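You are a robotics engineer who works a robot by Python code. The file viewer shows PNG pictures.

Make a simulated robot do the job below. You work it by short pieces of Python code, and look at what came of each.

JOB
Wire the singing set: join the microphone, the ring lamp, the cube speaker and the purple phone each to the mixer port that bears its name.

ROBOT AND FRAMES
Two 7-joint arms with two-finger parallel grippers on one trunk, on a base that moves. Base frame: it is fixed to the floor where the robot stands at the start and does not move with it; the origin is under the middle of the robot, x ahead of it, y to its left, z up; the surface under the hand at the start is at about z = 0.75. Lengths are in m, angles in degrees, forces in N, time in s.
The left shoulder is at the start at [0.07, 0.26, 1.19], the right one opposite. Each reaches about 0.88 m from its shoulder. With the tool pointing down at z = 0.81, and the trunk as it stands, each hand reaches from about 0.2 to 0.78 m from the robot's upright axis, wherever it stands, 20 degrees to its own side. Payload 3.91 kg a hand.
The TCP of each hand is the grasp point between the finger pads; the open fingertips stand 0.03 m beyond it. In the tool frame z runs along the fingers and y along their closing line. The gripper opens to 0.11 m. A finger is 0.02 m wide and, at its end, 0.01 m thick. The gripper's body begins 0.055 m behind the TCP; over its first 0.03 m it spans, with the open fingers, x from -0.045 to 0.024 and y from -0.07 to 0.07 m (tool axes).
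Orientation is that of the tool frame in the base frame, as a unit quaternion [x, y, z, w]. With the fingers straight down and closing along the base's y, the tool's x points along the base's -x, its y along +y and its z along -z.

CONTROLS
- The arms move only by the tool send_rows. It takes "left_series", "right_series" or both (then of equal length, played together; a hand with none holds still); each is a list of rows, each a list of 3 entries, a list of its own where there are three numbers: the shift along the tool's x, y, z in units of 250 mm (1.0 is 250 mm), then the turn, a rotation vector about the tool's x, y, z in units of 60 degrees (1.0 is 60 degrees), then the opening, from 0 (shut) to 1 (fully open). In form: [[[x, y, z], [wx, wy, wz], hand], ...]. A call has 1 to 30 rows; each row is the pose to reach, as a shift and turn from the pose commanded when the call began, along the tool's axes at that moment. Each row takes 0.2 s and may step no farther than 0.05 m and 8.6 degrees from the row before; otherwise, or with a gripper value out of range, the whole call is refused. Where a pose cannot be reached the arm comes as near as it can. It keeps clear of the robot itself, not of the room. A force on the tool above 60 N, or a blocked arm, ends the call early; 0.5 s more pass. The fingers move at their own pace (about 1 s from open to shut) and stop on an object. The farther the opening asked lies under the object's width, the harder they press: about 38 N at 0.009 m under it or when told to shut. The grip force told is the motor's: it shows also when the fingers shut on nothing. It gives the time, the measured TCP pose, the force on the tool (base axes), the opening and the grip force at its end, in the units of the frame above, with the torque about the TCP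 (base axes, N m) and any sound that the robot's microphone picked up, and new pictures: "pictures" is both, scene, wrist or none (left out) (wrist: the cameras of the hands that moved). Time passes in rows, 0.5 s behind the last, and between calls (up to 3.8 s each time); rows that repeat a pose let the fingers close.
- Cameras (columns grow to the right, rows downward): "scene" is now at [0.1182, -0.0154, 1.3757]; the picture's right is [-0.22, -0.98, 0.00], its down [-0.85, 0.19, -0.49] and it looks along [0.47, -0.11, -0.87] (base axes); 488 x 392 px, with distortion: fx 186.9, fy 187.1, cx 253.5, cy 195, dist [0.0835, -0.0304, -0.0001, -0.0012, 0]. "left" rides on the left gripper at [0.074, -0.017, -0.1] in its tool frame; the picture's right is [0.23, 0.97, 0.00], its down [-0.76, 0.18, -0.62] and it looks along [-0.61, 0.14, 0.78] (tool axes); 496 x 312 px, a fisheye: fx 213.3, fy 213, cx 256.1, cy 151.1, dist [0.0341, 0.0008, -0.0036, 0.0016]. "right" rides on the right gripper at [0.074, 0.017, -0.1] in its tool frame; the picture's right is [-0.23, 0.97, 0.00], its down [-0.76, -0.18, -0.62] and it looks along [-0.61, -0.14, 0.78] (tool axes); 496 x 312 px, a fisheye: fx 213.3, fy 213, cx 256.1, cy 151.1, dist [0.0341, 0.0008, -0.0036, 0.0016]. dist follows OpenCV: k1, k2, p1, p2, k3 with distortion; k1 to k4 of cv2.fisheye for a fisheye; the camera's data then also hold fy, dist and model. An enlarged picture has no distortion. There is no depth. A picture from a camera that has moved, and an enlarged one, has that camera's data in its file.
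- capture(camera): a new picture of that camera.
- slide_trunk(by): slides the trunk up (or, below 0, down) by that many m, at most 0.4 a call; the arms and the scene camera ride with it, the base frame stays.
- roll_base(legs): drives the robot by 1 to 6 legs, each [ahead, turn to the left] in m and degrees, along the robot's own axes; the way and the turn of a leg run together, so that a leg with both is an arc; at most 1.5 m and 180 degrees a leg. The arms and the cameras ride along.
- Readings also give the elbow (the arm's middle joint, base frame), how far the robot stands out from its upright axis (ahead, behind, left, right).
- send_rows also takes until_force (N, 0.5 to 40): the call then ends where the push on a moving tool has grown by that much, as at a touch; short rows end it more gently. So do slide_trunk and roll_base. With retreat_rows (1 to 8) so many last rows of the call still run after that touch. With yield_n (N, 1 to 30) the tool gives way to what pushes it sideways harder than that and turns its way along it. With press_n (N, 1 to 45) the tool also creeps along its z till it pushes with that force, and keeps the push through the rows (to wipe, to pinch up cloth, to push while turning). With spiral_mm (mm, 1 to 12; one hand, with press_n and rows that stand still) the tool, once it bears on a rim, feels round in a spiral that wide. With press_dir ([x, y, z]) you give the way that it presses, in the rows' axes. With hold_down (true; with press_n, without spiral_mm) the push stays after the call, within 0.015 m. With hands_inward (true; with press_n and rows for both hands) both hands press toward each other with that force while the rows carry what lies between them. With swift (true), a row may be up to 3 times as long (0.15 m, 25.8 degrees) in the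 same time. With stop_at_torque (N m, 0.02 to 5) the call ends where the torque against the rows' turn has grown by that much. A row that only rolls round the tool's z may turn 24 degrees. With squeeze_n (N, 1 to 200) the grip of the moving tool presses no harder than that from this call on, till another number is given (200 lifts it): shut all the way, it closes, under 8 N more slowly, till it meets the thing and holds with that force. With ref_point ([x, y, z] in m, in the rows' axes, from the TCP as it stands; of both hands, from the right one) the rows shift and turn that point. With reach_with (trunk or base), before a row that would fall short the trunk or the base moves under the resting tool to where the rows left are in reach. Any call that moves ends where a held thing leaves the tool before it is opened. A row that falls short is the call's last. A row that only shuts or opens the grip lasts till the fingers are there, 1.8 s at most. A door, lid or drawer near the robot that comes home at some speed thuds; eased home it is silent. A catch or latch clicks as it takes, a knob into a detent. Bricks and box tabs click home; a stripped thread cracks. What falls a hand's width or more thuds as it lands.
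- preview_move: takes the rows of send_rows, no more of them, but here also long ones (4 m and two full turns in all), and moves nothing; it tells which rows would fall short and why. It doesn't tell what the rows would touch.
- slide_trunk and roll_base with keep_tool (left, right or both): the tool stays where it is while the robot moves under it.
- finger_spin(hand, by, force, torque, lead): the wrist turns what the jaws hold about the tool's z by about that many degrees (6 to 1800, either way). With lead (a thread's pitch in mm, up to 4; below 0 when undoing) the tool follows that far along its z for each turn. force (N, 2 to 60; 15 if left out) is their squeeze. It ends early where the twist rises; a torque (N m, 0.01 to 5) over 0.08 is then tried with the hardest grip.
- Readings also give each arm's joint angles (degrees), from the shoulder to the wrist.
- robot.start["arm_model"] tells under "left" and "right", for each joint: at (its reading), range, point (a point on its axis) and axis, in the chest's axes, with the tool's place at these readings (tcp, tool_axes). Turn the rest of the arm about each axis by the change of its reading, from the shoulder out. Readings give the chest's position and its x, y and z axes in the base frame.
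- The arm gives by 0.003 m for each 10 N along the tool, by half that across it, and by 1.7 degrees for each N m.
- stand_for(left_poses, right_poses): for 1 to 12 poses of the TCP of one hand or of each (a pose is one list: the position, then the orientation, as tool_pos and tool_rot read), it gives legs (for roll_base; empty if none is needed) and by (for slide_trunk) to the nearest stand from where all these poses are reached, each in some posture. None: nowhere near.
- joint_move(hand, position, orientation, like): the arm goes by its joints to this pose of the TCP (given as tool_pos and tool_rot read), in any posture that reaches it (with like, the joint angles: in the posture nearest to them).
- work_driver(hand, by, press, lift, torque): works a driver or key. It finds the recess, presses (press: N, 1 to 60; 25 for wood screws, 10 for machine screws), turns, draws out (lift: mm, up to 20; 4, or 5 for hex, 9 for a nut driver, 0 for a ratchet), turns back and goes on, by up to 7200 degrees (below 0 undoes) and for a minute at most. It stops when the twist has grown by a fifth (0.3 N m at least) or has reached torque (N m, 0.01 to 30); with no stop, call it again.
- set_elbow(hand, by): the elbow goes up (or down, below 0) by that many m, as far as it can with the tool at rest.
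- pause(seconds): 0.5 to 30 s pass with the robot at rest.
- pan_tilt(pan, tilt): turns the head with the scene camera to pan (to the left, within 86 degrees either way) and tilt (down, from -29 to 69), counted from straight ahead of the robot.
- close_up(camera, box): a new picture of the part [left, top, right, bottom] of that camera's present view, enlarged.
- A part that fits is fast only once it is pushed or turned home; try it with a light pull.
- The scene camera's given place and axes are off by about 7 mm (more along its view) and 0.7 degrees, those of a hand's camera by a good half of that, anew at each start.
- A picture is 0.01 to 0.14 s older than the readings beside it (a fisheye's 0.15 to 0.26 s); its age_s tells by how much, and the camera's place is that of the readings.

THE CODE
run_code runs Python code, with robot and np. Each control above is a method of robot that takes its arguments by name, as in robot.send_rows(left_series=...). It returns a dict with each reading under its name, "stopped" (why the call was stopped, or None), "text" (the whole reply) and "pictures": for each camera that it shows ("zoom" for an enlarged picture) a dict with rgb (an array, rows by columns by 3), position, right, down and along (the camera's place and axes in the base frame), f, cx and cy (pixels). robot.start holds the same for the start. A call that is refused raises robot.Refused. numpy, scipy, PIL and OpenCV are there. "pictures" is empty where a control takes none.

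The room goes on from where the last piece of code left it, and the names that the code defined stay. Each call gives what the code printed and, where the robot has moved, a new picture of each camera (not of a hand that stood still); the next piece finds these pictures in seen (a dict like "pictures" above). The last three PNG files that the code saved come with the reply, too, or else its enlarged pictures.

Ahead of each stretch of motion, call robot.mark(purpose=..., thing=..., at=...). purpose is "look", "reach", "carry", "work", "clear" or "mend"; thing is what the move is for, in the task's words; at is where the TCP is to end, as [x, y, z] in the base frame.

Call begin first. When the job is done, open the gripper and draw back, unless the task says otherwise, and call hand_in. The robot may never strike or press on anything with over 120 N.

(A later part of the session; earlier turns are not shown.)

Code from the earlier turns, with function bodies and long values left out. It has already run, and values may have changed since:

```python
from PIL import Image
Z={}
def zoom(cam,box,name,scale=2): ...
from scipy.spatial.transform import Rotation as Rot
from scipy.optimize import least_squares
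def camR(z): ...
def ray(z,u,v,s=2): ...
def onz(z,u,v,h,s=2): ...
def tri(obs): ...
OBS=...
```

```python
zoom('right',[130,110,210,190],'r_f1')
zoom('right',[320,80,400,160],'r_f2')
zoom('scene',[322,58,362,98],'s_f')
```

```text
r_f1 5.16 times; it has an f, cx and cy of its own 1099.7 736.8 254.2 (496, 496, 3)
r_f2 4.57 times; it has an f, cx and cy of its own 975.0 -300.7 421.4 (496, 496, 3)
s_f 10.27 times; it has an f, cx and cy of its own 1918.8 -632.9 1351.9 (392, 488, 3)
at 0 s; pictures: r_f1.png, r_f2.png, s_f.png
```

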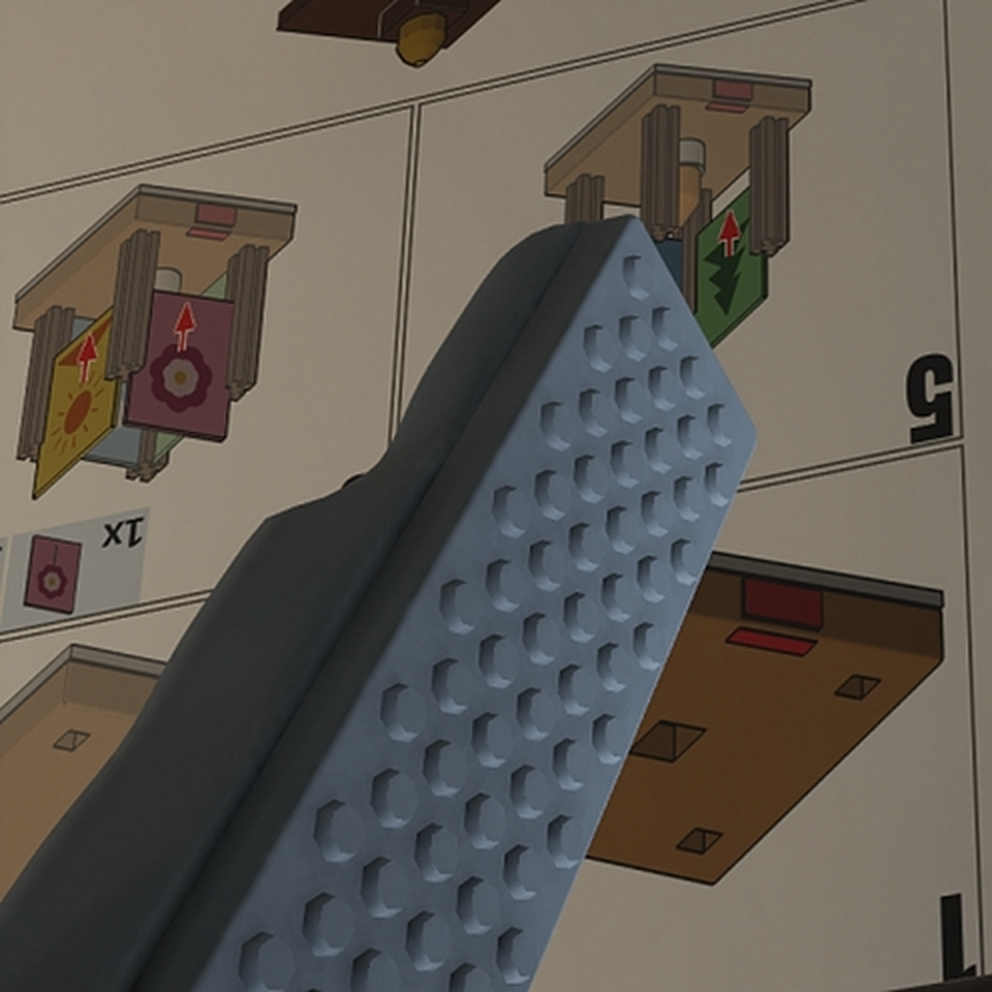

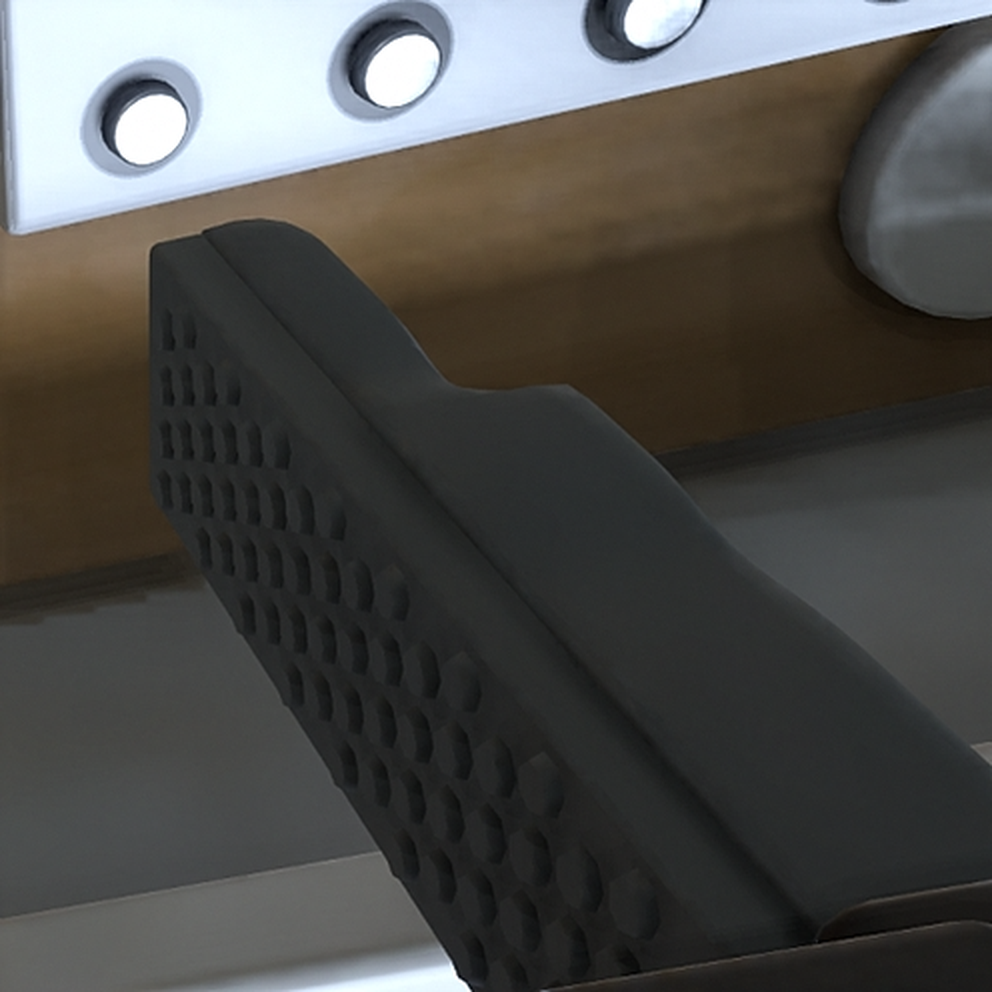

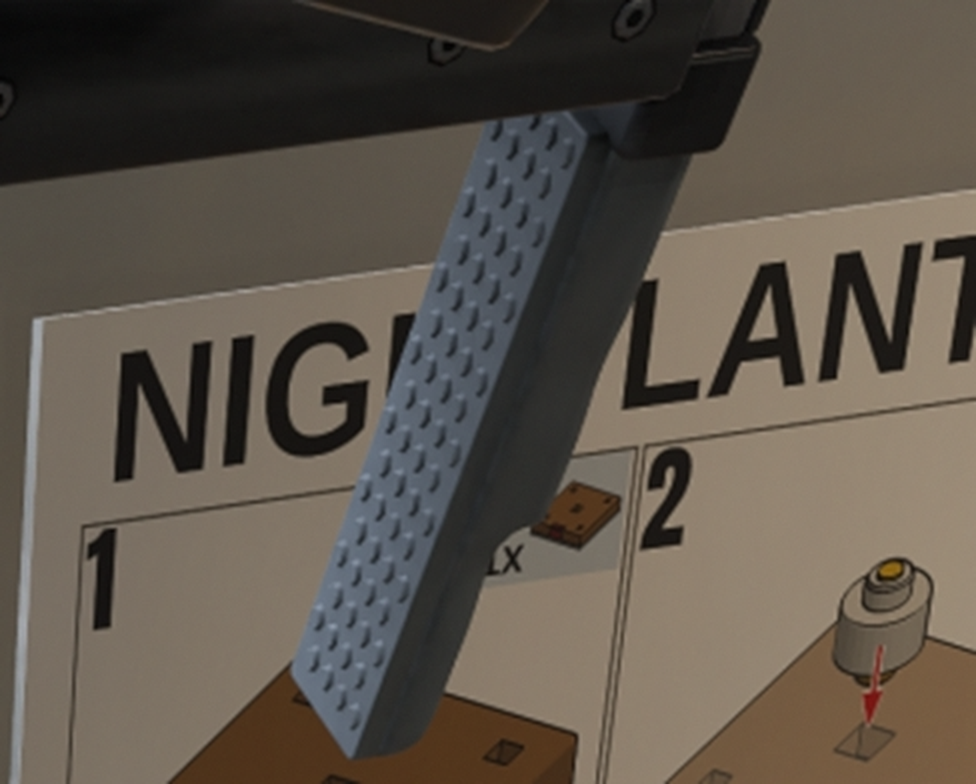

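```python
LAST=robot.start
def pose(r,h):
    return np.array(r[h+'_tool_pos'],float),Rot.from_quat(r[h+'_tool_rot']).as_matrix()
for n in Z:
    Z[n]['cam']={'s':'scene','l':'left','r':'right'}[n[0]]
    Z[n]['tool']={h:pose(robot.start,h) for h in('left','right')}
    Z[n]['open']={h:robot.start[h+'_opening'] for h in('left','right')}
def zoom(cam,box,name,scale=2,save=True):
    r=robot.close_up(camera=cam,box=[float(b) for b in box])
    z=dict(r['pictures']['zoom']);Z[name]=z;z['cam']=cam
    z['tool']={h:pose(LAST,h) for h in('left','right')};z['open']={h:LAST[h+'_opening'] for h in('left','right')}
    if save:
        im=Image.fromarray(z['rgb']);im=im.resize((im.width*scale,im.height*scale),Image.LANCZOS);im.save(name+'.png')
    return z
def ontool(n,u,v,h,y):
    o,d=ray(Z[n],u,v);p,R=Z[n]['tool'][h];o=R.T@(o-p);d=R.T@d;return o+d*(y-o[1])/d[1]
print(ontool('r_f1',634,215,'right',-.055),ontool('r_f1',757,434,'right',-.055),ontool('r_f1',193,990,'right',-.055),ontool('r_f1',530,990,'right',-.055))
print(ontool('r_f2',151,247,'right',.055),ontool('r_f2',150,490,'right',.055))
print(ontool('s_f',353,758,'right',-.055),ontool('s_f',292,672,'right',-.055),ontool('s_f',588,135,'right',-.055))
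zoom('left',[140,85,220,165],'l_f1');zoom('left',[300,115,380,195],'l_f2')
zoom('scene',[85,120,125,160],'s_f2')
```

```text
[ 0.0102 -0.055   0.0285] [-0.009 -0.055  0.029] [ 0.01   -0.055  -0.0372] [-0.0098 -0.055  -0.0215]
[0.0127 0.055  0.0258] [-0.0056  0.055   0.0256]
[ 0.0304 -0.055   0.0194] [ 0.0119 -0.055   0.0197] [ 0.0284 -0.055  -0.0529]
at 0 s; pictures: l_f1.png, l_f2.png, s_f2.png
```

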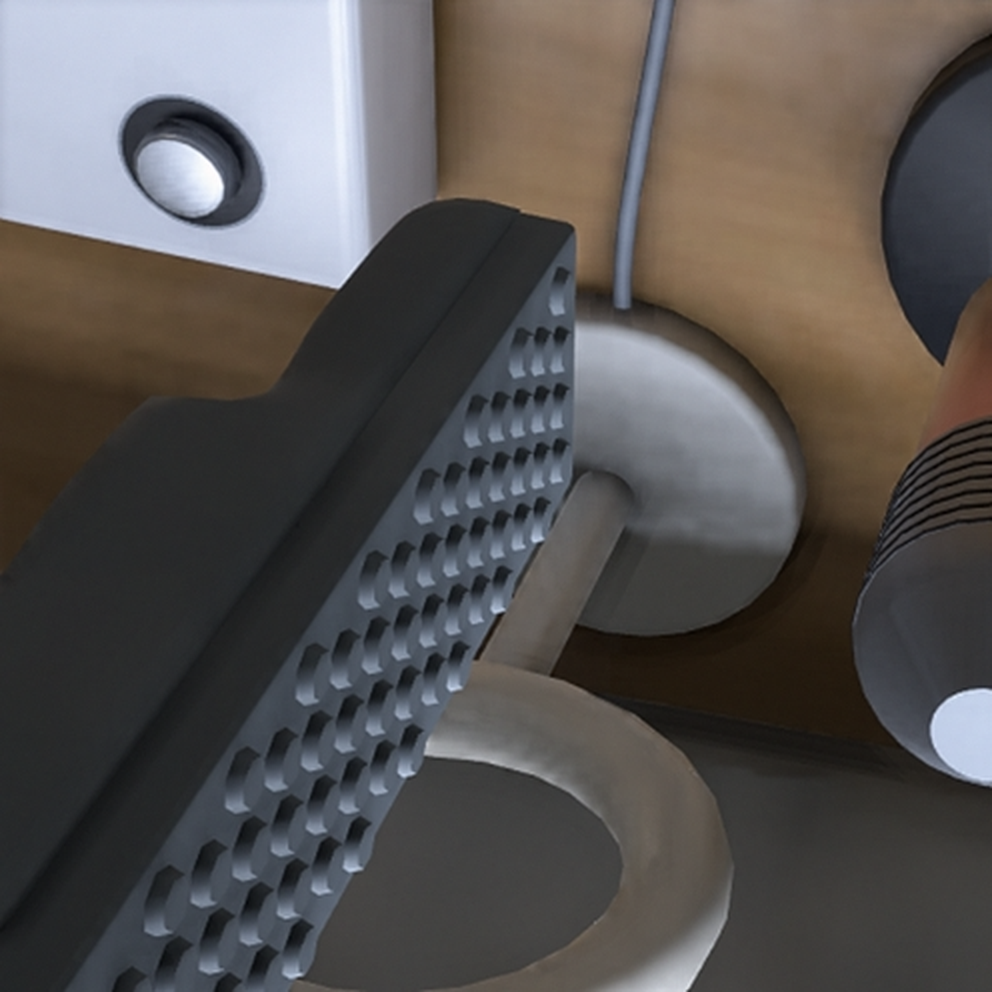

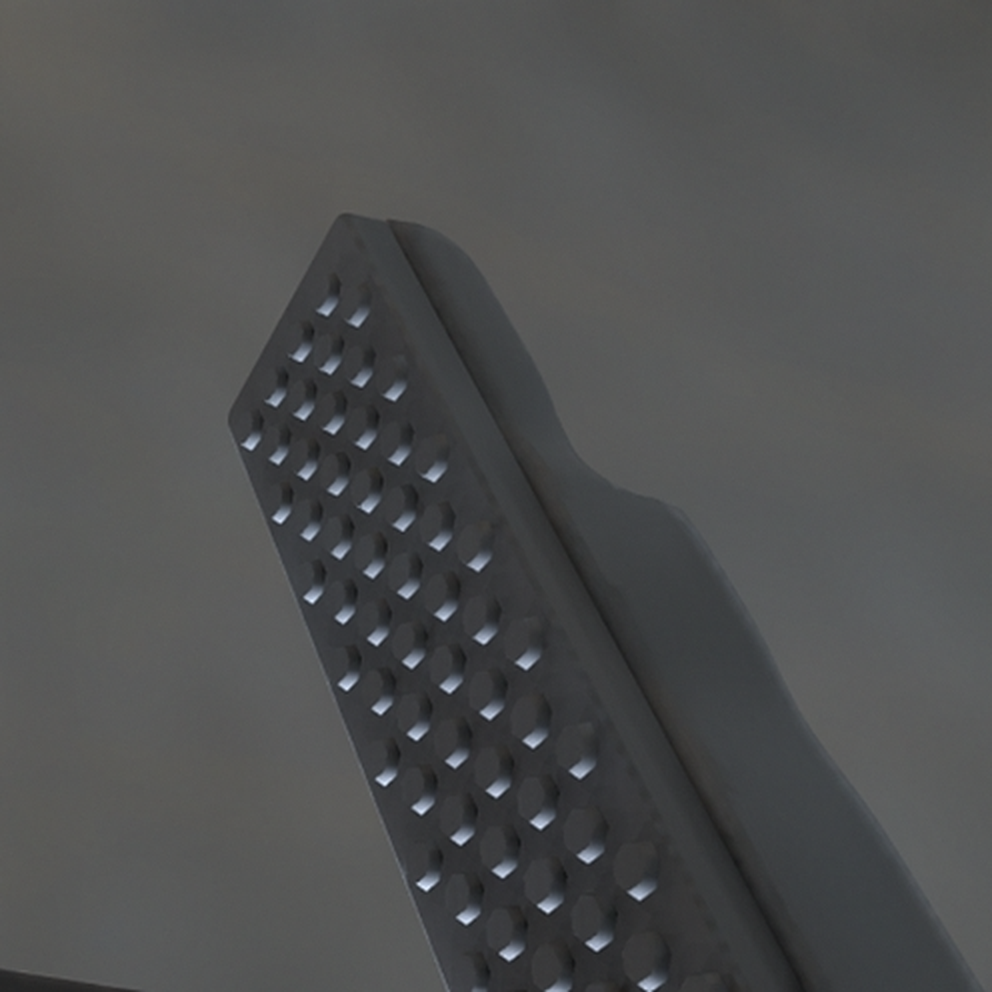

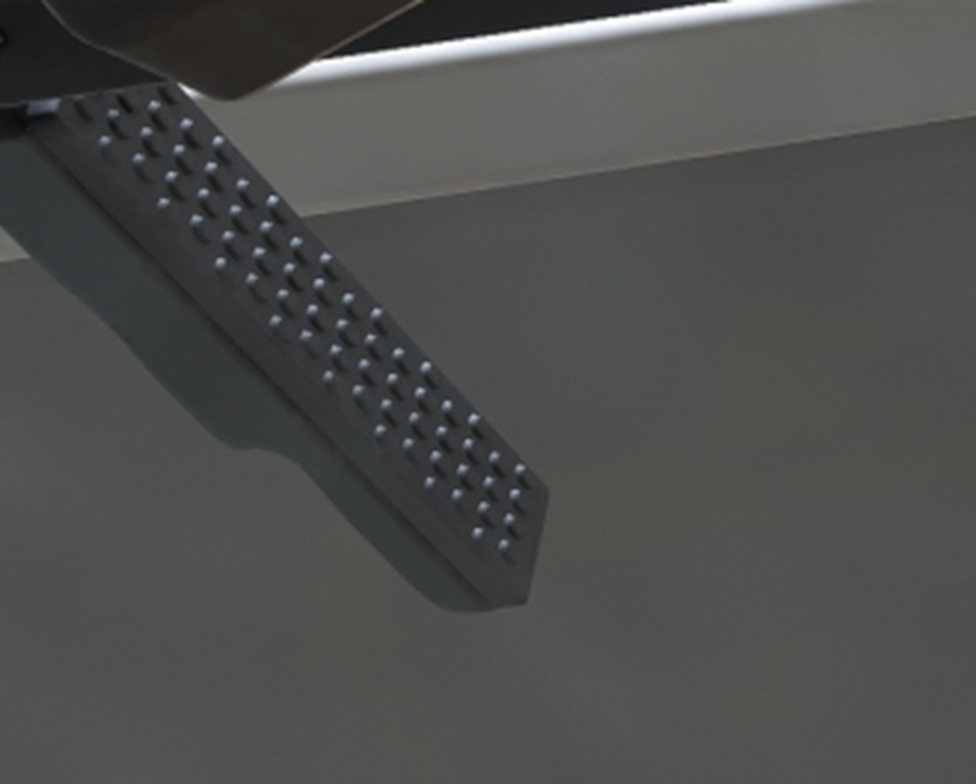

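```python
def blob(n,u,v,rad,dark=True):
    im=Z[n]['rgb'].astype(float).mean(2);uu=(u+.5)/2-.5;vv=(v+.5)/2-.5;r=rad/2
    Y,X=np.mgrid[:im.shape[0],:im.shape[1]]
    for _ in range(3):
        m=(X-uu)**2+(Y-vv)**2<r*r
        lo,hi=np.percentile(im[m],3),np.percentile(im[m],80)
        w=np.clip(((hi-im)/(hi-lo)-.3)/.4,0,1)*m
        uu=(w*X).sum()/w.sum();vv=(w*Y).sum()/w.sum()
    return (n,round((uu+.5)*2-.5,2),round((vv+.5)*2-.5,2))
for k,rad in(('mic',20),('lamp',25),('phone',16),('spk',16),('in',15)):
    OBS[k]=[blob(*o,rad) for o in OBS[k]];print(k,OBS[k])
OBS['lamp'].append(blob('l_port',565,510,85));OBS['phone'].append(blob('l_port',134,412,50))
OBS['mic'].append(blob('s_lamp',755,623,18));OBS['lamp'].append(blob('s_lamp',890,599,21))
SIG={k:(0.5 if k in('mic','lamp','phone','spk','in') else 2.0) for k in OBS}
# finger corners: (picture,u,v,hand,sx,sy)
FING=[('r_f1',634,213,'right',1,-1),('r_f1',758,434,'right',-1,-1),('r_f2',151,244,'right',1,1),('r_f2',149,493,'right',-1,1),
('s_f',353,759,'right',1,-1),('s_f',291,672,'right',-1,-1),('l_f1',576,224,'left',1,-1),('l_f2',342,210,'left',1,1),('l_f2',226,416,'left',-1,1),
('s_f2',527,603,'left',1,1),('s_f2',550,491,'left',-1,1)]
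CAMS=['scene','left','right']
CAL={c:np.zeros(6) for c in CAMS}
def cpose(z,cal=None):
    d=(cal or CAL)[z['cam']];R=camR(z)
    return np.array(z['position'])+R@d[:3],R@Rot.from_rotvec(d[3:]).as_matrix()
def proj(z,P,cal=None,s=2):
    o,R=cpose(z,cal);q=(np.asarray(P)-o)@R
    return np.stack([(z['f']*q[...,0]/q[...,2]+z['cx']+.5)*s-.5,(z['f']*q[...,1]/q[...,2]+z['cy']+.5)*s-.5],-1)
def ray(z,u,v,s=2):
    u=(u+.5)/s-.5;v=(v+.5)/s-.5;o,R=cpose(z)
    d=R@np.array([(u-z['cx'])/z['f'],(v-z['cy'])/z['f'],1]);return o,d/np.linalg.norm(d)
PT={}
def bundle(verbose=True):
    keys=[k for k in OBS if len(OBS[k])>1]
    x0=np.concatenate([CAL[c] for c in CAMS]+[[0.01,0.0,0.03]]+[tri(OBS[k])[0] for k in keys])
    def res(x,show=False):
        cal={c:x[6*i:6*i+6] for i,c in enumerate(CAMS)};fg=x[18:21];P=x[21:].reshape(-1,3);r=[]
        r+=list(cal['scene'][:3]/np.array([.005,.005,.008]))+list(cal['scene'][3:]/np.radians(.6))
        for c in CAMS[1:]: r+=list(cal[c][:3]/.003)+list(cal[c][3:]/np.radians(.35))
        r+=[(fg[0]-.01)/.0005,fg[1]/.0005,(fg[2]-.03)/.001]
        for k,p in zip(keys,P):
            for n,u,v in OBS[k]:
                z=Z[n];e=proj(z,p,cal)-[u,v];dist=np.linalg.norm(p-z['position']);mm=dist/(2*z['f'])
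                sg=np.hypot(SIG.get(k,2)*mm,0.0002)
                r+=list(e*mm/sg)
                if show: print(k,n,np.round(e*mm*1000,2),end='; ')
            if show: print('->',p)
        for n,u,v,h,sx,sy in FING:
            z=Z[n];p,R=z['tool'][h];p=p+R@np.array([sx*fg[0],sy*(z['open'][h]/2+fg[1]),fg[2]])
            e=proj(z,p,cal)-[u,v];mm=np.linalg.norm(p-z['position'])/(2*z['f'])
            r+=list(e*mm/(0.0003 if z['cam']==h else 0.0006))
            if show: print('fing',n,np.round(e*mm*1000,2))
        return np.array(r)
    s=least_squares(res,x0,x_scale=1e-3,loss='soft_l1',f_scale=2)
    if verbose: res(s.x,True)
    for i,c in enumerate(CAMS): CAL[c]=s.x[6*i:6*i+6];print(c,CAL[c][:3]*1000,np.degrees(CAL[c][3:]))
    print('finger',s.x[18:21],'cost',s.cost)
    cov=np.linalg.inv(s.jac.T@s.jac);sd=np.sqrt(np.diag(cov));print('sd first pt',sd[21:24]*1000)
    for k,p in zip(keys,s.x[21:].reshape(-1,3)): PT[k]=p
bundle()
```

```text
mic [('s_mixer', np.float64(245.79), np.float64(336.32)), ('l_mixer', np.float64(765.99), np.float64(739.97)), ('r_mixer', np.float64(563.63), np.float64(580.2))]
lamp [('s_mixer', np.float64(396.1), np.float64(308.83)), ('l_mixer', np.float64(644.38), np.float64(712.64)), ('r_mixer', np.float64(436.08), np.float64(614.34))]
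phone [('s_mixer', np.float64(544.86), np.float64(283.67)), ('l_mixer', np.float64(519.03), np.float64(683.4)), ('r_mixer', np.float64(310.0), np.float64(643.38))]
spk [('s_mixer', np.float64(691.7), np.float64(257.97)), ('l_mixer', np.float64(387.93), np.float64(653.26)), ('r_mixer', np.float64(190.24), np.float64(672.98))]
in [('s_spk', np.float64(432.06), np.float64(219.78)), ('r_spk', np.float64(486.76), np.float64(865.57))]
mic s_mixer [0.16 0.12]; mic l_mixer [0.12 0.08]; mic r_mixer [0.2  0.06]; mic s_lamp [ 0.13 -0.06]; -> [0.5923 0.0193 0.7915]
lamp s_mixer [-0.    0.01]; lamp l_mixer [0.25 0.3 ]; lamp r_mixer [-0.3  -0.67]; lamp l_port [-0.08 -0.03]; lamp s_lamp [-0.1 -0.3]; -> [ 0.5924 -0.0288  0.7921]
phone s_mixer [0.07 0.07]; phone l_mixer [0.2 0.2]; phone r_mixer [0.11 0.14]; phone l_port [-0.08 -0.1 ]; -> [ 0.5923 -0.0771  0.7916]
spk s_mixer [0.06 0.09]; spk l_mixer [-0.03  0.05]; spk r_mixer [0.09 0.06]; -> [ 0.5921 -0.1253  0.7918]
in s_spk [0.02 0.01]; in r_spk [0.02 0.01]; -> [ 0.6736 -0.2822  0.8272]
mx_fl s_mixer [-0.54  1.02]; mx_fl l_mixer [-1.47 -0.15]; mx_fl r_mixer [0.38 1.55]; -> [0.5569 0.0471 0.7879]
mx_fr s_mixer [-0.21  0.21]; mx_fr l_mixer [-0.32  0.2 ]; mx_fr r_mixer [-0.14  0.12]; -> [ 0.5564 -0.1515  0.79  ]
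mx_br s_mixer [-0.58 -0.12]; mx_br l_mixer [-0.15 -0.96]; mx_br r_mixer [-0.58  0.43]; -> [ 0.6526 -0.1513  0.79  ]
yj_tip s_mixer [-0.1  -0.23]; yj_tip l_mixer [ 0.2  -0.32]; yj_tip r_mixer [-0.26 -0.1 ]; -> [ 0.5298 -0.0192  0.7526]
yj_back s_mixer [0.17 0.01]; yj_back l_mixer [ 0.2  -0.38]; yj_back r_mixer [0.35 0.43]; -> [ 0.4821 -0.0176  0.7522]
yc_tip s_mixer [-0.3  -0.09]; yc_tip l_mixer [-0.04 -0.46]; yc_tip r_mixer [-0.3  0.2]; -> [ 0.5329 -0.0757  0.75  ]
yc_back s_mixer [-0.1   0.01]; yc_back l_mixer [-0.06 -0.08]; yc_back r_mixer [-0.08  0.06]; -> [ 0.4987 -0.0745  0.7509]
ua_tip s_mixer [0.04 0.08]; ua_tip l_mixer [-0.02 -0.17]; ua_tip r_mixer [0.2  0.31]; -> [0.498  0.0455 0.7513]
ua_back s_left [-0.28 -0.25]; ua_back l_mixer [ 0.09 -0.3 ]; ua_back r_mixer [-0.47 -0.16]; -> [0.4542 0.0459 0.7521]
mj_tip s_left [0.18 0.19]; mj_tip r_mixer [0.4  0.42]; -> [0.5089 0.1428 0.754 ]
g1_tip s_right [-0.36  0.01]; g1_tip l_mixer [-0.18  0.25]; g1_tip r_spk [-0.34 -0.11]; -> [ 0.5782 -0.2686  0.7523]
g1_back s_right [-0.23 -0.08]; g1_back r_spk [-0.23 -0.07]; -> [ 0.5308 -0.261   0.7519]
g2_tip s_right [-0.27 -0.08]; g2_tip r_spk [-0.3  -0.07]; -> [ 0.5825 -0.3351  0.7534]
g2_back s_right [-0.17 -0.04]; g2_back r_spk [-0.18 -0.03]; -> [ 0.5353 -0.3279  0.7527]
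ph_cam s_right [ 0.03 -0.24]; ph_cam l_mixer [ 0.26 -0.12]; ph_cam r_spk [-0.09 -0.14]; -> [ 0.5112 -0.1553  0.7582]
card_c s_spk [0.37 0.08]; card_c r_spk [0.4  0.06]; -> [ 0.5648 -0.3603  0.7497]
fing r_f1 [ 0.06 -0.13]
fing r_f1 [-0.02 -0.  ]
fing r_f2 [-0.09  0.18]
fing r_f2 [ 0.07 -0.06]
fing s_f [-0.1   0.11]
fing s_f [ 0.13 -0.25]
fing l_f1 [-0.01 -0.07]
fing l_f2 [-0.08 -0.09]
fing l_f2 [0.06 0.08]
fing s_f2 [-0.04  0.19]
fing s_f2 [-0.07 -0.29]
scene [-2.1195 -5.6914  7.6867] [ 0.1545 -0.6214 -0.1996]
left [-0.0267 -1.353  -4.898 ] [-0.0164 -0.0302 -0.332 ]
right [-0.2988  0.2143  1.9915] [-0.0142 -0.0726  0.486 ]
finger [0.0096 0.0002 0.0301] cost 16.928294760951083
sd first pt [1.3532 0.327  2.0728]
at 0 s; pictures: none, as the robot has not moved
```

```python
zoom('right',[100,0,420,300],'r_wide')
zoom('right',[360,20,496,150],'r_lamp')
zoom('left',[195,0,265,70],'l_mj')
```

```text
at 0 s; pictures: r_wide.png, r_lamp.png, l_mj.png
```

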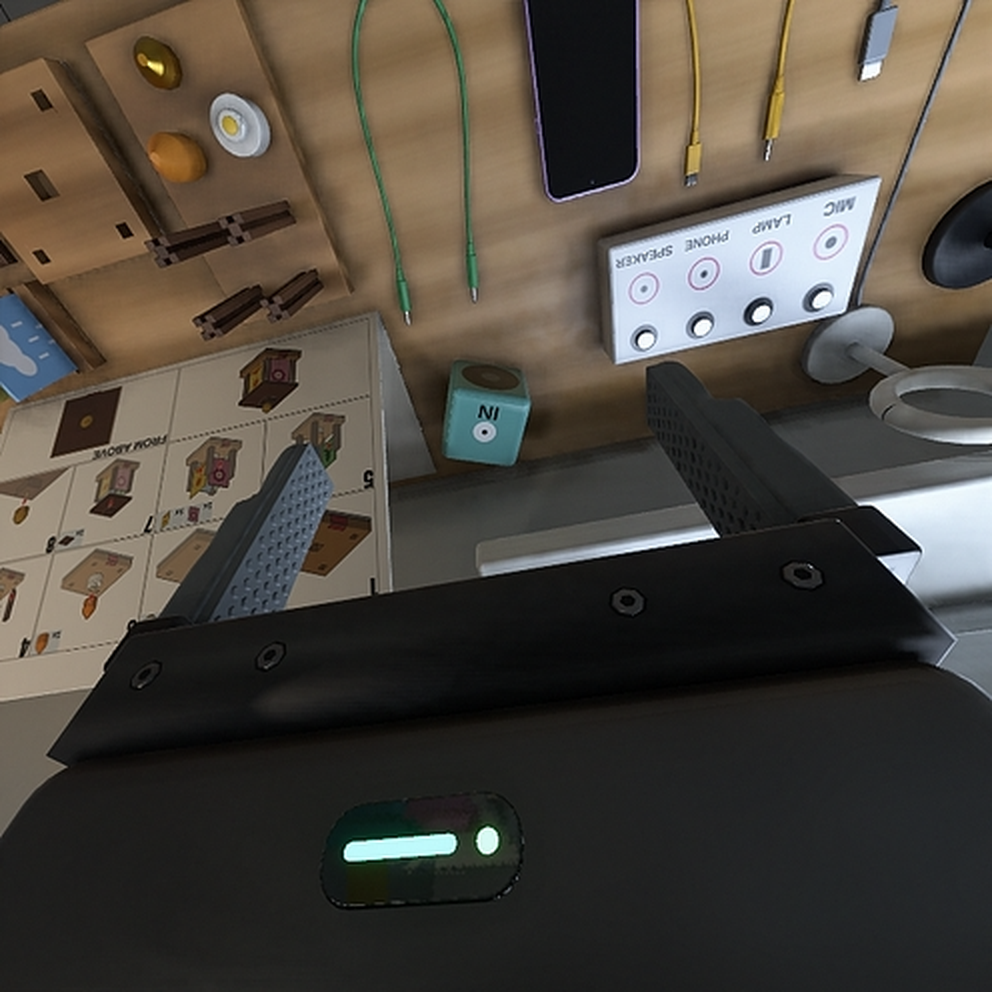

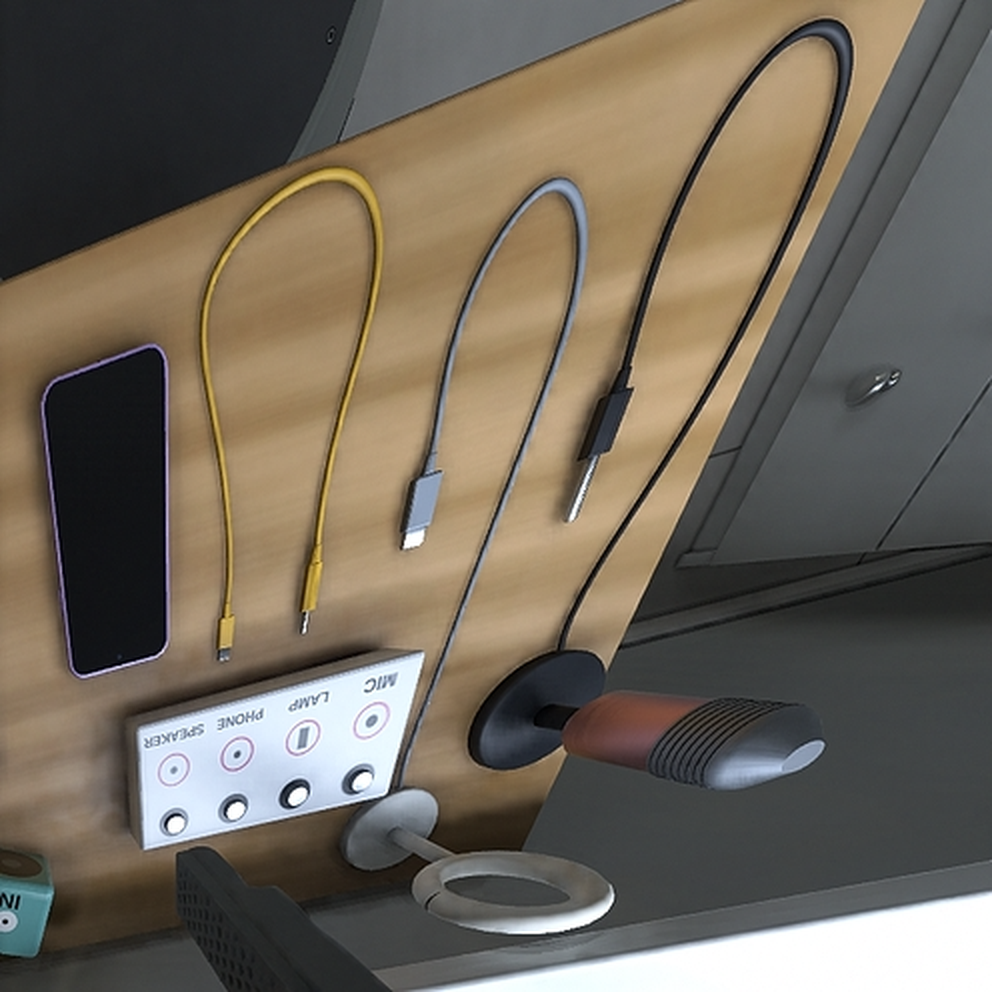

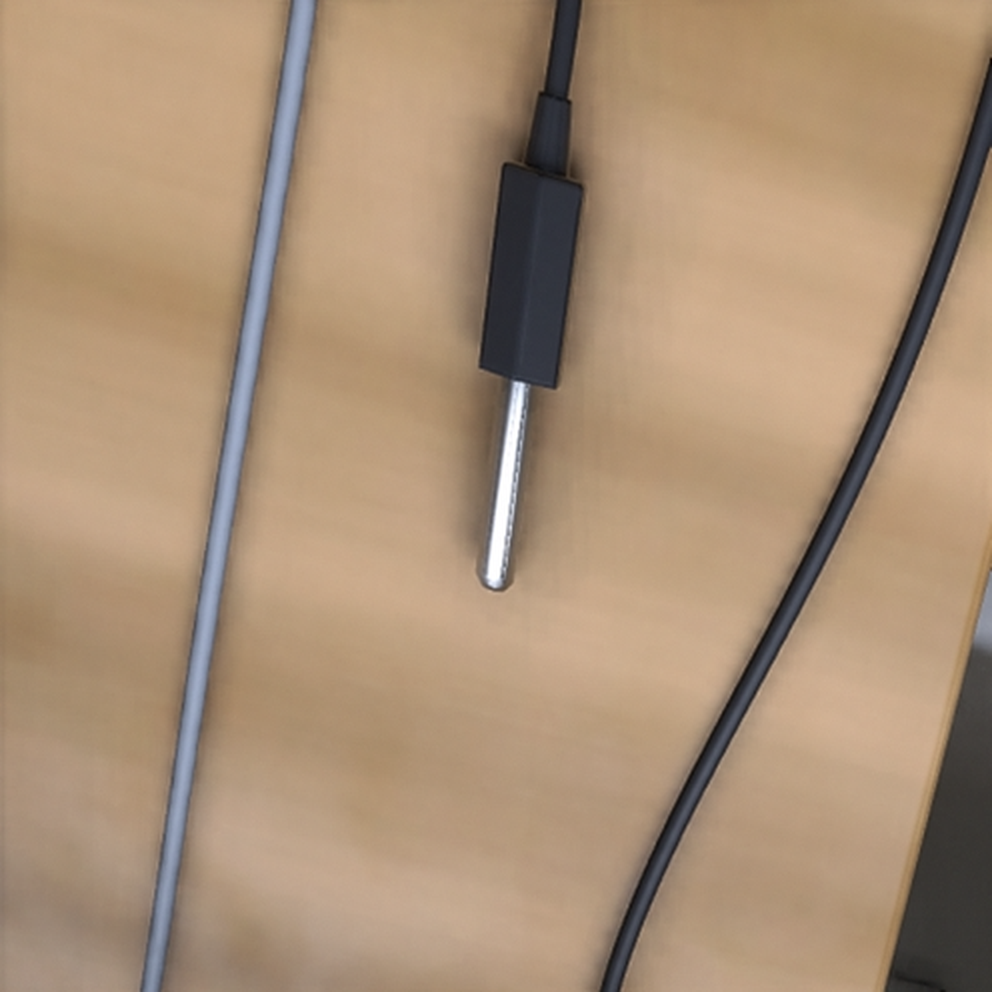

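```python
TZ=0.747
print('mic top',tri([('s_lamp',166,365),('r_lamp',804,756),('l_wide',456,488)]))
print('ring c',tri([('s_lamp',481,228),('r_lamp',512,891)]))
print('sill',tri([('s_rgrip',292,652),('r_wide',478,572)]),tri([('s_rgrip',288,695),('r_wide',478,543)]))
print('post',tri([('s_wide',637,331),('r_wide',272,310)]),tri([('s_wide',661,363),('r_wide',233,232)]))
o,d=ray(Z['s_rgrip'],448,509)
for x in(.56,.6,.62,.64,.66): print('card top',o+d*(x-o[0])/d[0])
print('card back',onz(Z['r_spk'],356,975,TZ))
print('table',onz(Z['s_wide'],125,638,TZ),onz(Z['s_phone'],975,563,TZ),onz(Z['s_spk'],0,265,TZ))
print('tray',onz(Z['s_wide'],588,373,TZ+.015),onz(Z['s_wide'],650,497,TZ+.015))
print('phone',[onz(Z['s_phone'],u,v,TZ+.0105) for u,v in((424,84),(642,41),(770,446),(532,496))], 'port',onz(Z['s_phone'],652,482,TZ+.005))
print('buttons',onz(Z['s_phone'],437,170,TZ+.006),onz(Z['s_phone'],454,236,TZ+.006))
OBS['mj_tip']=[('s_left',322,206),('r_mixer',937,203),('l_mj',494,587)]
OBS['mj_back']=[('s_left',334,394),('l_mj',555,97),('r_lamp',627,368)]
print(tri(OBS['mj_tip']),tri(OBS['mj_back']))
print([onz(Z['l_mj'],u,v,TZ+.011) for u,v in((502,165),(583,183),(556,387),(481,367))])
AM=robot.start['arm_model']
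def fk(h,q,chest=np.array([0,0,1.1911])):
    m=AM[h];R=np.eye(3);t=np.zeros(3);pts=[];axs=[]
    for i in range(7):
        p=np.array(m['point'][i]);a=np.array(m['axis'][i]);a=a/np.linalg.norm(a)
        pts.append(R@p+t+chest);axs.append(R@a)
        Ri=Rot.from_rotvec(a*np.radians(q[i]-m['at'][i])).as_matrix()
        t=t+R@(p-Ri@p);R=R@Ri
    return R@np.array(m['tcp'])+t+chest,R@np.array(m['tool_axes']).T,np.array(pts),np.array(axs)
rng=np.random.default_rng(0)
def ik(h,p,R,q0=None,n=12,chest=np.array([0,0,1.1911])):
    lim=np.array(AM[h]['range']);sols=[]
    for k in range(n):
        q=np.array(q0,float) if(q0 is not None and k==0) else rng.uniform(lim[:,0],lim[:,1])*.8+.2*lim.mean(1)
        for it in range(60):
            P,Rr,pts,axs=fk(h,q,chest);e=np.r_[p-P,.2*Rot.from_matrix(R@Rr.T).as_rotvec()]
            J=np.vstack([np.cross(axs,P-pts).T,.2*axs.T])
            Ji=J.T@np.linalg.inv(J@J.T+1e-4*np.eye(6));dq=Ji@e
            if it<45:
                g=-.002*((1/np.maximum(lim[:,1]-q,1)**2-1/np.maximum(q-lim[:,0],1)**2)*1e4).clip(-100,100)
                dq=dq+(np.eye(7)-np.linalg.pinv(J)@J)@g*5
            dq=dq*min(1,.4/np.abs(dq).max());q=np.clip(q+np.degrees(dq),lim[:,0],lim[:,1])
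        if np.linalg.norm(e)<1e-3: sols.append((min((q-lim[:,0]).min(),(lim[:,1]-q).min()),q,pts[3]))
    sols.sort(key=lambda s:-s[0]);return sols
def toolR(a,n,th,side):
    # a: plug axis, n: side on which the hand lies, side=+1: camera on the n side
    a=np.array(a,float);a/=np.linalg.norm(a);n=np.array(n,float);n-=a*(n@a);n/=np.linalg.norm(n);t=np.radians(th)
    z=np.cos(t)*a-np.sin(t)*n;x=side*(np.sin(t)*a+np.cos(t)*n);return np.array([x,np.cross(z,x),z]).T
def show(h,name,g,a,n,th,side,**k):
    R=toolR(a,n,th,side);s=ik(h,np.array(g)-R[:,2]*.024,R,n=6,**k)
    print(h,name,th,side,'none' if not s else (round(s[0][0]),np.round(s[0][1]),s[0][2]))
for side in(1,-1):
  for h in('left','right'):
    show(h,'g mic',[.463,.144,.754],[1,0,0],[0,0,1],45,side)
    show(h,'g usb',[.475,.045,.751],[1,0,0],[0,0,1],45,side)
    show(h,'g yj',[.503,-.019,.751],[1,0,0],[0,0,1],45,side)
    show(h,'g g2',[.555,-.33,.751],[1,-.15,0],[0,0,1],45,side)
    for nm,n in(('-x',[-1,0,0]),('+y',[0,1,0]),('-y',[0,-1,0])):
        show(h,'i lamp'+nm,[.592,-.029,.81],[0,0,-1],n,45,side)
        show(h,'i IN'+nm,[.674,-.282,.845],[0,0,-1],n,45,side)
```

```text
mic top (array([0.6289, 0.1726, 0.9139]), [np.float64(0.4), np.float64(0.2), np.float64(0.3)])
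ring c (array([0.7027, 0.0825, 0.8848]), [np.float64(0.7), np.float64(0.7)])
sill (array([ 0.7459, -0.3076,  0.9316]), [np.float64(1.4), np.float64(1.4)]) (array([ 0.7236, -0.301 ,  0.9216]), [np.float64(0.3), np.float64(0.3)])
post (array([ 0.5243, -0.4018,  0.856 ]), [np.float64(3.5), np.float64(3.5)]) (array([ 0.4739, -0.4036,  0.8578]), [np.float64(0.6), np.float64(0.6)])
card top [ 0.56   -0.2675  1.1078]
card top [ 0.6    -0.2908  1.0834]
card top [ 0.62   -0.3024  1.0712]
card top [ 0.64   -0.3141  1.059 ]
card top [ 0.66   -0.3257  1.0468]
card back [ 0.7585 -0.3605  0.747 ]
table [0.3305 0.2212 0.747 ] [ 0.3281 -0.2398  0.747 ] [ 0.767  -0.1568  0.747 ]
tray [ 0.5439 -0.3757  0.762 ] [ 0.3593 -0.3768  0.762 ]
phone [array([ 0.5173, -0.1203,  0.7575]), array([ 0.5181, -0.1928,  0.7575]), array([ 0.3722, -0.1901,  0.7575]), array([ 0.3719, -0.1182,  0.7575])] port [ 0.3708 -0.1545  0.752 ]
buttons [ 0.4878 -0.1176  0.753 ] [ 0.4634 -0.1172  0.753 ]
(array([0.5088, 0.1428, 0.754 ]), [np.float64(0.3), np.float64(0.2), np.float64(0.2)]) (array([0.4443, 0.1429, 0.7543]), [np.float64(0.2), np.float64(0.0), np.float64(0.2)])
[array([0.4538, 0.1369, 0.758 ]), array([0.4531, 0.1488, 0.758 ]), array([0.4788, 0.1489, 0.758 ]), array([0.479 , 0.1372, 0.758 ])]
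left g mic 45 1 (16, array([ -6.,  -7., -32., 120.,  65., -59., 135.]), array([0.0571, 0.2   , 0.8165]))
left g usb 45 1 (22, array([ 43.,  19., -87., 111., -21., -93., -72.]), array([0.3224, 0.3516, 0.9229]))
left g yj 45 1 (24, array([ 45.,   9., -91., 100.,  -0., -91., -89.]), array([0.3377, 0.291 , 0.924 ]))
left g g2 45 1 none
left i lamp-x 45 1 (28, array([ 44.,   5., -69.,  92., -10., -87.,  79.]), array([0.3401, 0.2622, 0.9245]))
left i IN-x 45 1 none
left i lamp+y 45 1 (39, array([ 73.,  16., -94.,  70., -41.,  15.,  54.]), array([0.4254, 0.3364, 1.0822]))
left i IN+y 45 1 none
left i lamp-y 45 1 none
left i IN-y 45 1 none
right g mic 45 1 (2, array([ 45., -19., -80.,  72., -82., -93., -18.]), array([ 0.3204, -0.1091,  0.9492]))
right g usb 45 1 (20, array([ 44.,   5., -91., 100., -11., -95., -78.]), array([ 0.3337, -0.2645,  0.9183]))
right g yj 45 1 (25, array([ 44.,  15., -87., 105., -12., -90., -81.]), array([ 0.3316, -0.3274,  0.9246]))
right g g2 45 1 (33, array([ 39.,  53., -72., 111., -16., -63., -81.]), array([ 0.2347, -0.5449,  1.0019]))
right i lamp-x 45 1 (28, array([ 40.,  12., -65., 100.,  -5., -87.,  71.]), array([ 0.3205, -0.3112,  0.9107]))
right i IN-x 45 1 (28, array([ 35.,  29., -24.,  96., -56., -64.,  83.]), array([ 0.2887, -0.4312,  0.9324]))
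right i lamp+y 45 1 none
right i IN+y 45 1 (6, array([ 81., -17., 108.,  19.,  66.,  61., -11.]), array([ 0.4337, -0.1767,  1.1218]))
right i lamp-y 45 1 (42, array([ 73.,  23., -93.,  74., -42.,  18.,  51.]), array([ 0.4136, -0.3816,  1.0855]))
right i IN-y 45 1 (25, array([  85.,   28., -122.,   39.,  -35.,   63.,   38.]), array([ 0.4127, -0.416 ,  1.1435]))
left g mic 45 -1 (22, array([ 49.,  34., -96., 122., -20., -88., 114.]), array([0.318 , 0.4446, 0.971 ]))
left g usb 45 -1 (22, array([ 47.,  19., -96., 112.,  -2., -93.,  98.]), array([0.3358, 0.3539, 0.937 ]))
left g yj 45 -1 (24, array([ 45.,   9., -89., 100.,  -8., -91.,  96.]), array([0.3363, 0.2906, 0.9225]))
left g g2 45 -1 none
left i lamp-x 45 -1 (28, array([  44.,    5.,  -69.,   92.,   -8.,  -87., -102.]), array([0.3396, 0.2623, 0.9241]))
left i IN-x 45 -1 none
left i lamp+y 45 -1 (39, array([  76.,   16., -100.,   72.,  -35.,   17., -122.]), array([0.4295, 0.3362, 1.0964]))
left i IN+y 45 -1 none
left i lamp-y 45 -1 none
left i IN-y 45 -1 none
right g mic 45 -1 none
right g usb 45 -1 (20, array([ 45.,   5., -93., 100.,  -4., -95.,  97.]), array([ 0.3367, -0.2651,  0.9212]))
right g yj 45 -1 (25, array([ 46.,  15., -93., 105.,   4., -90.,  88.]), array([ 0.3361, -0.3284,  0.9293]))
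right g g2 45 -1 (33, array([ 17.,  45., -41., 111., -15., -65.,  76.]), array([ 0.175 , -0.5121,  0.9275]))
right i lamp-x 45 -1 (29, array([ 41.,  11., -61.,  99., -27., -86., -92.]), array([ 0.326 , -0.3077,  0.9151]))
right i IN-x 45 -1 (38, array([ 63.,  43., -75.,  97., -46., -49., -64.]), array([ 0.3378, -0.4982,  1.0662]))
right i lamp+y 45 -1 none
right i IN+y 45 -1 (1, array([  57.,    6.,  -48.,   51.,   -2., -114.,  -68.]), array([ 0.398 , -0.2741,  1.0008]))
right i lamp-y 45 -1 (45, array([  77.,   23., -102.,   75.,  -34.,   20., -123.]), array([ 0.4192, -0.381 ,  1.105 ]))
right i IN-y 45 -1 (22, array([  86.,   29., -125.,   42.,  -27.,   63., -135.]), array([ 0.41  , -0.4232,  1.1481]))
at 0 s; pictures: none, as the robot has not moved
```

```python
from scipy.interpolate import CubicSpline, PchipInterpolator
CMD={h:pose(robot.start,h) for h in('left','right')}
OPEN={'left':.11,'right':.11}
def Rz(d): return Rot.from_euler('z',d,degrees=True).as_matrix()
def rv(v): return Rot.from_rotvec(v).as_matrix()
def ang(R1,R2): return np.degrees(Rot.from_matrix(R1.T@R2).magnitude())
def slerp(R1,R2,s): return R1@rv(s*Rot.from_matrix(R1.T@R2).as_rotvec())
def sm(s): s=np.clip(s,0,1);return s*s*(3-2*s)
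def sample(fn,dp=.035,da=8.0,nmin=3,ease=True):
    # fn(s)->(p,R,opening); rows evenly spread along the way, eased at both ends
    S=np.linspace(0,1,401);Q=[fn(s) for s in S]
    c=np.r_[0,np.cumsum([max(np.linalg.norm(Q[i+1][0]-Q[i][0])/dp,ang(Q[i][1],Q[i+1][1])/da,1e-6) for i in range(400)])]
    n=nmin
    while True:
        w=np.minimum(1,np.minimum(np.arange(n)+1,n-np.arange(n))/2.5) if ease else np.ones(n)
        if w.sum()>=c[-1]: break
        n+=1
    return [fn(np.interp(x,c,S)) for x in np.cumsum(w)/w.sum()*c[-1]]
def torows(h,path,base=None):
    p0,R0=base or CMD[h];rows=[];prev=np.zeros(3)
    for p,R,o in path:
        w=Rot.from_matrix(R0.T@R).as_rotvec();n=np.linalg.norm(w)
        if n>1e-6:
            w2=w/n*(n-2*np.pi)
            if np.linalg.norm(w2-prev)<np.linalg.norm(w-prev): w=w2
        prev=w
        rows.append([[float(x) for x in R0.T@(p-p0)/.25],[float(x) for x in np.degrees(w)/60],float(np.clip(o/.11,0,1))])
    return rows
def brief(r,hs):
    for h in hs:
        p,R=pose(r,h)
        print(h,'t',r['clock'],'p',p,'off',np.round((p-CMD[h][0])*1000,1),round(ang(R,CMD[h][1]),2),'F',r[h+'_wrist_force'],'T',r[h+'_torque'],'open',r[h+'_opening'],'grip',r[h+'_grasp_force'],'q',r[h+'_joint angles'],'elb',r[h+'_elbow'])
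    known=set(robot.start.keys())
    ex={k:v for k,v in r.items() if k not in known}
    print('  stopped:',r['stopped'],ex if ex else '', '| chest',r['chest position'])
    for l in r['text'].split('\n'):
        if not any(l.startswith(k) for k in known): print('  >',l)
def run(paths,quiet=False,**kw):
    global LAST
    n=max(len(p) for p in paths.values());paths={h:p+[p[-1]]*(n-len(p)) for h,p in paths.items()}
    k=-(-n//30);cuts=[round(i*n/k) for i in range(k+1)]
    for a,b in zip(cuts,cuts[1:]):
        r=robot.send_rows(**{h+'_series':torows(h,p[a:b]) for h,p in paths.items()},**kw);LAST=r
        for h,p in paths.items():
            OPEN[h]=p[b-1][2]
            CMD[h]=pose(r,h) if(r['stopped'] or 'press_n' in kw or 'yield_n' in kw) else (p[b-1][0].copy(),p[b-1][1].copy())
        if r['stopped']: break
    if not quiet: brief(r,paths.keys())
    return r
def preview(h,path):
    if len(path)>30: path=path[::-1][::-(-len(path)//30)][::-1]
    print(len(path),robot.preview_move(**{h+'_series':torows(h,path)})['text'])
def boxpts(lo,hi,d=.008):
    g=[np.linspace(l,u,max(2,int((u-l)/d)+2)) for l,u in zip(lo,hi)];P=np.stack(np.meshgrid(*g),-1).reshape(-1,3)
    return P[((P==lo)|(P==hi)).any(1)]
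def handpts(h,o):
    s=1 if h=='right' else -1
    c=np.array([.074,s*.017,-.1]);al=np.array([-.61,-s*.14,.78]);rt=np.array([-s*.23,.97,0]);dn=np.cross(al,rt)
    cam=c+boxpts([-.017,-.017,-.036],[.017,.017,.002])@np.array([rt,dn,al])
    t=np.linspace(0,6.28,24);cyl=np.array([[.045*np.cos(a),.045*np.sin(a),z] for a in t for z in np.linspace(-.23,-.12,10)])
    return {'fing':np.vstack([boxpts([-.0096,o/2,-.055],[.0096,o/2+.011,.03]),boxpts([-.0096,-o/2-.011,-.055],[.0096,-o/2,.03])]),
            'body':np.vstack([boxpts([-.045,-.07,-.085],[.024,.07,-.055]),boxpts([-.045,-.072,-.125],[.03,.072,-.085]),cyl]),'cam':cam}
def dbox(P,lo,hi):
    q=np.maximum(np.array(lo)-P,P-np.array(hi));return np.linalg.norm(np.maximum(q,0),axis=1)+np.minimum(q.max(1),0)
def dcard(P):
    u=np.array([.155,0,.263]);u/=np.linalg.norm(u);n=np.array([u[2],0,-u[0]]);Q=P-[.565,0,.747]
    return dbox(np.c_[Q@n,Q[:,1],Q@u],[0,-.85,0],[.15,-.36,.31])
OBST={'table':lambda P:dbox(P,[.329,-1.5,.7],[.77,.222,TZ]),'mixer':lambda P:dbox(P,[.556,-.153,.74],[.654,.048,.7915]),
'knobs':lambda P:dbox(P,[.622,-.137,.78],[.646,.031,.805]),'mic':lambda P:dbox(P,[.603,.147,.74],[.655,.199,.916]),
'lamp':lambda P:dbox(P,[.68,.025,.74],[.72,.14,.942]),'sill':lambda P:dbox(P,[.72,-.31,.91],[.9,.6,.95]),
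'spk':lambda P:dbox(P,[.63,-.325,.74],[.717,-.24,.827]),'card':dcard,'posts':lambda P:dbox(P,[.463,-.47,.74],[.535,-.393,.86]),
'phone':lambda P:dbox(P,[.371,-.192,.74],[.518,-.118,.758])}
def clearance(h,path,lim=.03):
    best={}
    for i,(p,R,o) in enumerate(path):
        for part,P in handpts(h,o).items():
            W=P@R.T+p
            for k,f in OBST.items():
                d=f(W).min()
                if d<best.get((part,k),(lim,))[0]: best[(part,k)]=(round(float(d),4),i)
    print('clearance',best)
CA=np.array([-.0096,0,.03])
def grasp_pose(shoulder,a,back,th=45,zA=None):
    a=np.array([a[0],a[1],0.]);a/=np.linalg.norm(a);R=toolR(a,[0,0,1],th,1)
    A=np.array(shoulder,float)-a*back;A[2]=TZ+.001 if zA is None else zA
    return A-R@CA,R
pg,Rg=grasp_pose([.4789,.143,0],[1,0,0],.0175);ph=pg+[-.005,0,.04]
p0,R0=CMD['left']
def f(s):
    R=Rot.from_euler('y',-45*sm(s),degrees=True).as_matrix()@R0@Rz(180*s)
    R=R@rv(s*Rot.from_matrix((Rot.from_euler('y',-45,degrees=True).as_matrix()@R0@Rz(180)).T@Rg).as_rotvec())
    p=p0+(ph-p0)*np.array([sm(s*1.2),s,s**1.4])
    return p,R,.11+(.03-.11)*sm(s*1.3)
path=sample(f);print(pg,len(path),ang(path[-1][1],Rg));clearance('left',path);preview('left',path)
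```

```text
[0.447 0.143 0.776] 25 3.839269123929231e-15
clearance {}
25 left hand would fall short: row 22, 23, 24, 25 (row 22: joint 3, 5 at its end (1 is at the shoulder); short by 0.008 m and 4.0 degrees; another posture of the arm reaches the last pose; with reach_with the robot looks for a place from which the rows are in reach)
at 0 s; pictures: scene
```

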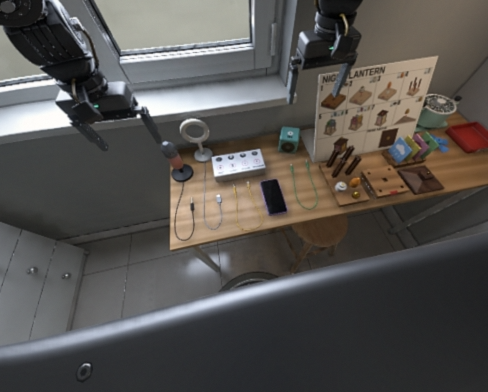

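```python
q0=np.array(LAST['left_joint angles'])
sols=ik('left',ph,Rg,n=20)
for s in sols: print(round(s[0]),np.round(s[1]),s[2])
```

```text
15 [ 27.  31. -62. 129. -30. -94. -84.] [0.2377 0.4336 0.8981]
15 [ 32.  33. -69. 129. -22. -94. -85.] [0.2538 0.4428 0.9139]
15 [ 32.  33. -69. 129. -22. -94. -85.] [0.2549 0.4434 0.9149]
15 [ 32.  33. -70. 129. -21. -94. -86.] [0.2558 0.4438 0.9158]
15 [ 33.  34. -71. 129. -20. -94. -86.] [0.2579 0.4447 0.9179]
15 [ 33.  34. -71. 129. -20. -94. -86.] [0.2596 0.4454 0.9195]
15 [ 33.  34. -72. 129. -19. -94. -86.] [0.2604 0.4457 0.9203]
15 [ 35.  34. -75. 129. -16. -94. -86.] [0.2671 0.4483 0.9269]
15 [ 39.  35. -80. 129. -11. -94. -87.] [0.2788 0.4515 0.9384]
15 [ 41.  35. -84. 129.  -7. -94. -88.] [0.287  0.4529 0.9466]
at 0 s; pictures: none, as the robot has not moved
```

```python
def jpath(h,qa,qb,pa,Ra,pb,Rb,oa,ob,lead=None):
    Pa,Rra=fk(h,qa)[:2];Pb,Rrb=fk(h,qb)[:2]
    def f(s):
        w=np.full(7,s) if lead is None else s**np.array(lead)
        P,R=fk(h,qa+(qb-qa)*w)[:2]
        P=P+(1-s)*(pa-Pa)+s*(pb-Pb);R=R@slerp(Rra.T@Ra,Rrb.T@Rb,s)
        return P,R,oa+(ob-oa)*sm(s*1.3)
    return f
qb=sols[-2][1]
f=jpath('left',q0,qb,p0,R0,ph,Rg,.11,.03)
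path=sample(f)
for p,R,o in path[::3]: print(p,R[:,2])
clearance('left',path);preview('left',path)
```

```text
[0.521  0.199  1.0485] [ 0.0082 -0.0084 -0.9999]
[0.5314 0.1764 1.0127] [ 0.0799 -0.0791 -0.9937]
[0.5381 0.1485 0.9772] [ 0.158  -0.1736 -0.9721]
[0.5404 0.1184 0.9459] [ 0.2395 -0.2792 -0.9299]
[0.5386 0.0889 0.9199] [ 0.3293 -0.3822 -0.8634]
[0.5331 0.0648 0.8995] [ 0.4342 -0.4598 -0.7747]
[0.5242 0.0536 0.883 ] [ 0.557  -0.4768 -0.68  ]
[0.5095 0.0641 0.8657] [ 0.6781 -0.3956 -0.6195]
[0.4841 0.0968 0.8433] [ 0.7432 -0.2216 -0.6313]
[0.4481 0.1371 0.8194] [ 0.7177 -0.0274 -0.6959]
clearance {('fing', 'mic'): (0.0116, 9)}
29 every row is in reach
at 0 s; pictures: scene
```

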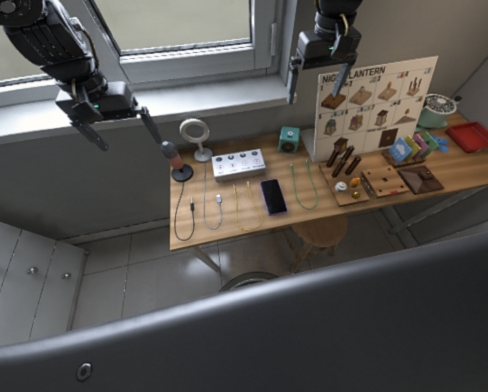

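```python
def f2(s):
    P,R,o=f(s);L=p0+(ph-p0)*np.array([sm(s*1.1),s,s**1.1])
    return L+(P-L)*np.array([0.15,.35,0.0]),R,o
path=sample(f2)
for p,R,o in path[::3]: print(p,R[:,2])
clearance('left',path,.06);preview('left',path)
```

```text
[0.5194 0.2005 1.0523] [ 0.0082 -0.0084 -0.9999]
[0.5195 0.1898 1.0386] [ 0.0799 -0.0791 -0.9937]
[0.5164 0.1769 1.0212] [ 0.158  -0.1736 -0.9721]
[0.51   0.163  1.0014] [ 0.2395 -0.2792 -0.9299]
[0.5004 0.1489 0.9788] [ 0.3293 -0.3822 -0.8634]
[0.4878 0.1363 0.9525] [ 0.4342 -0.4598 -0.7747]
[0.4733 0.1276 0.9217] [ 0.557  -0.4768 -0.68  ]
[0.4591 0.1259 0.8869] [ 0.6781 -0.3956 -0.6195]
[0.4487 0.132  0.8512] [ 0.7432 -0.2216 -0.6313]
[0.4429 0.1415 0.8202] [ 0.7177 -0.0274 -0.6959]
clearance {('fing', 'table'): (0.041, 28)}
29 every row is in reach
at 0 s; pictures: scene
```

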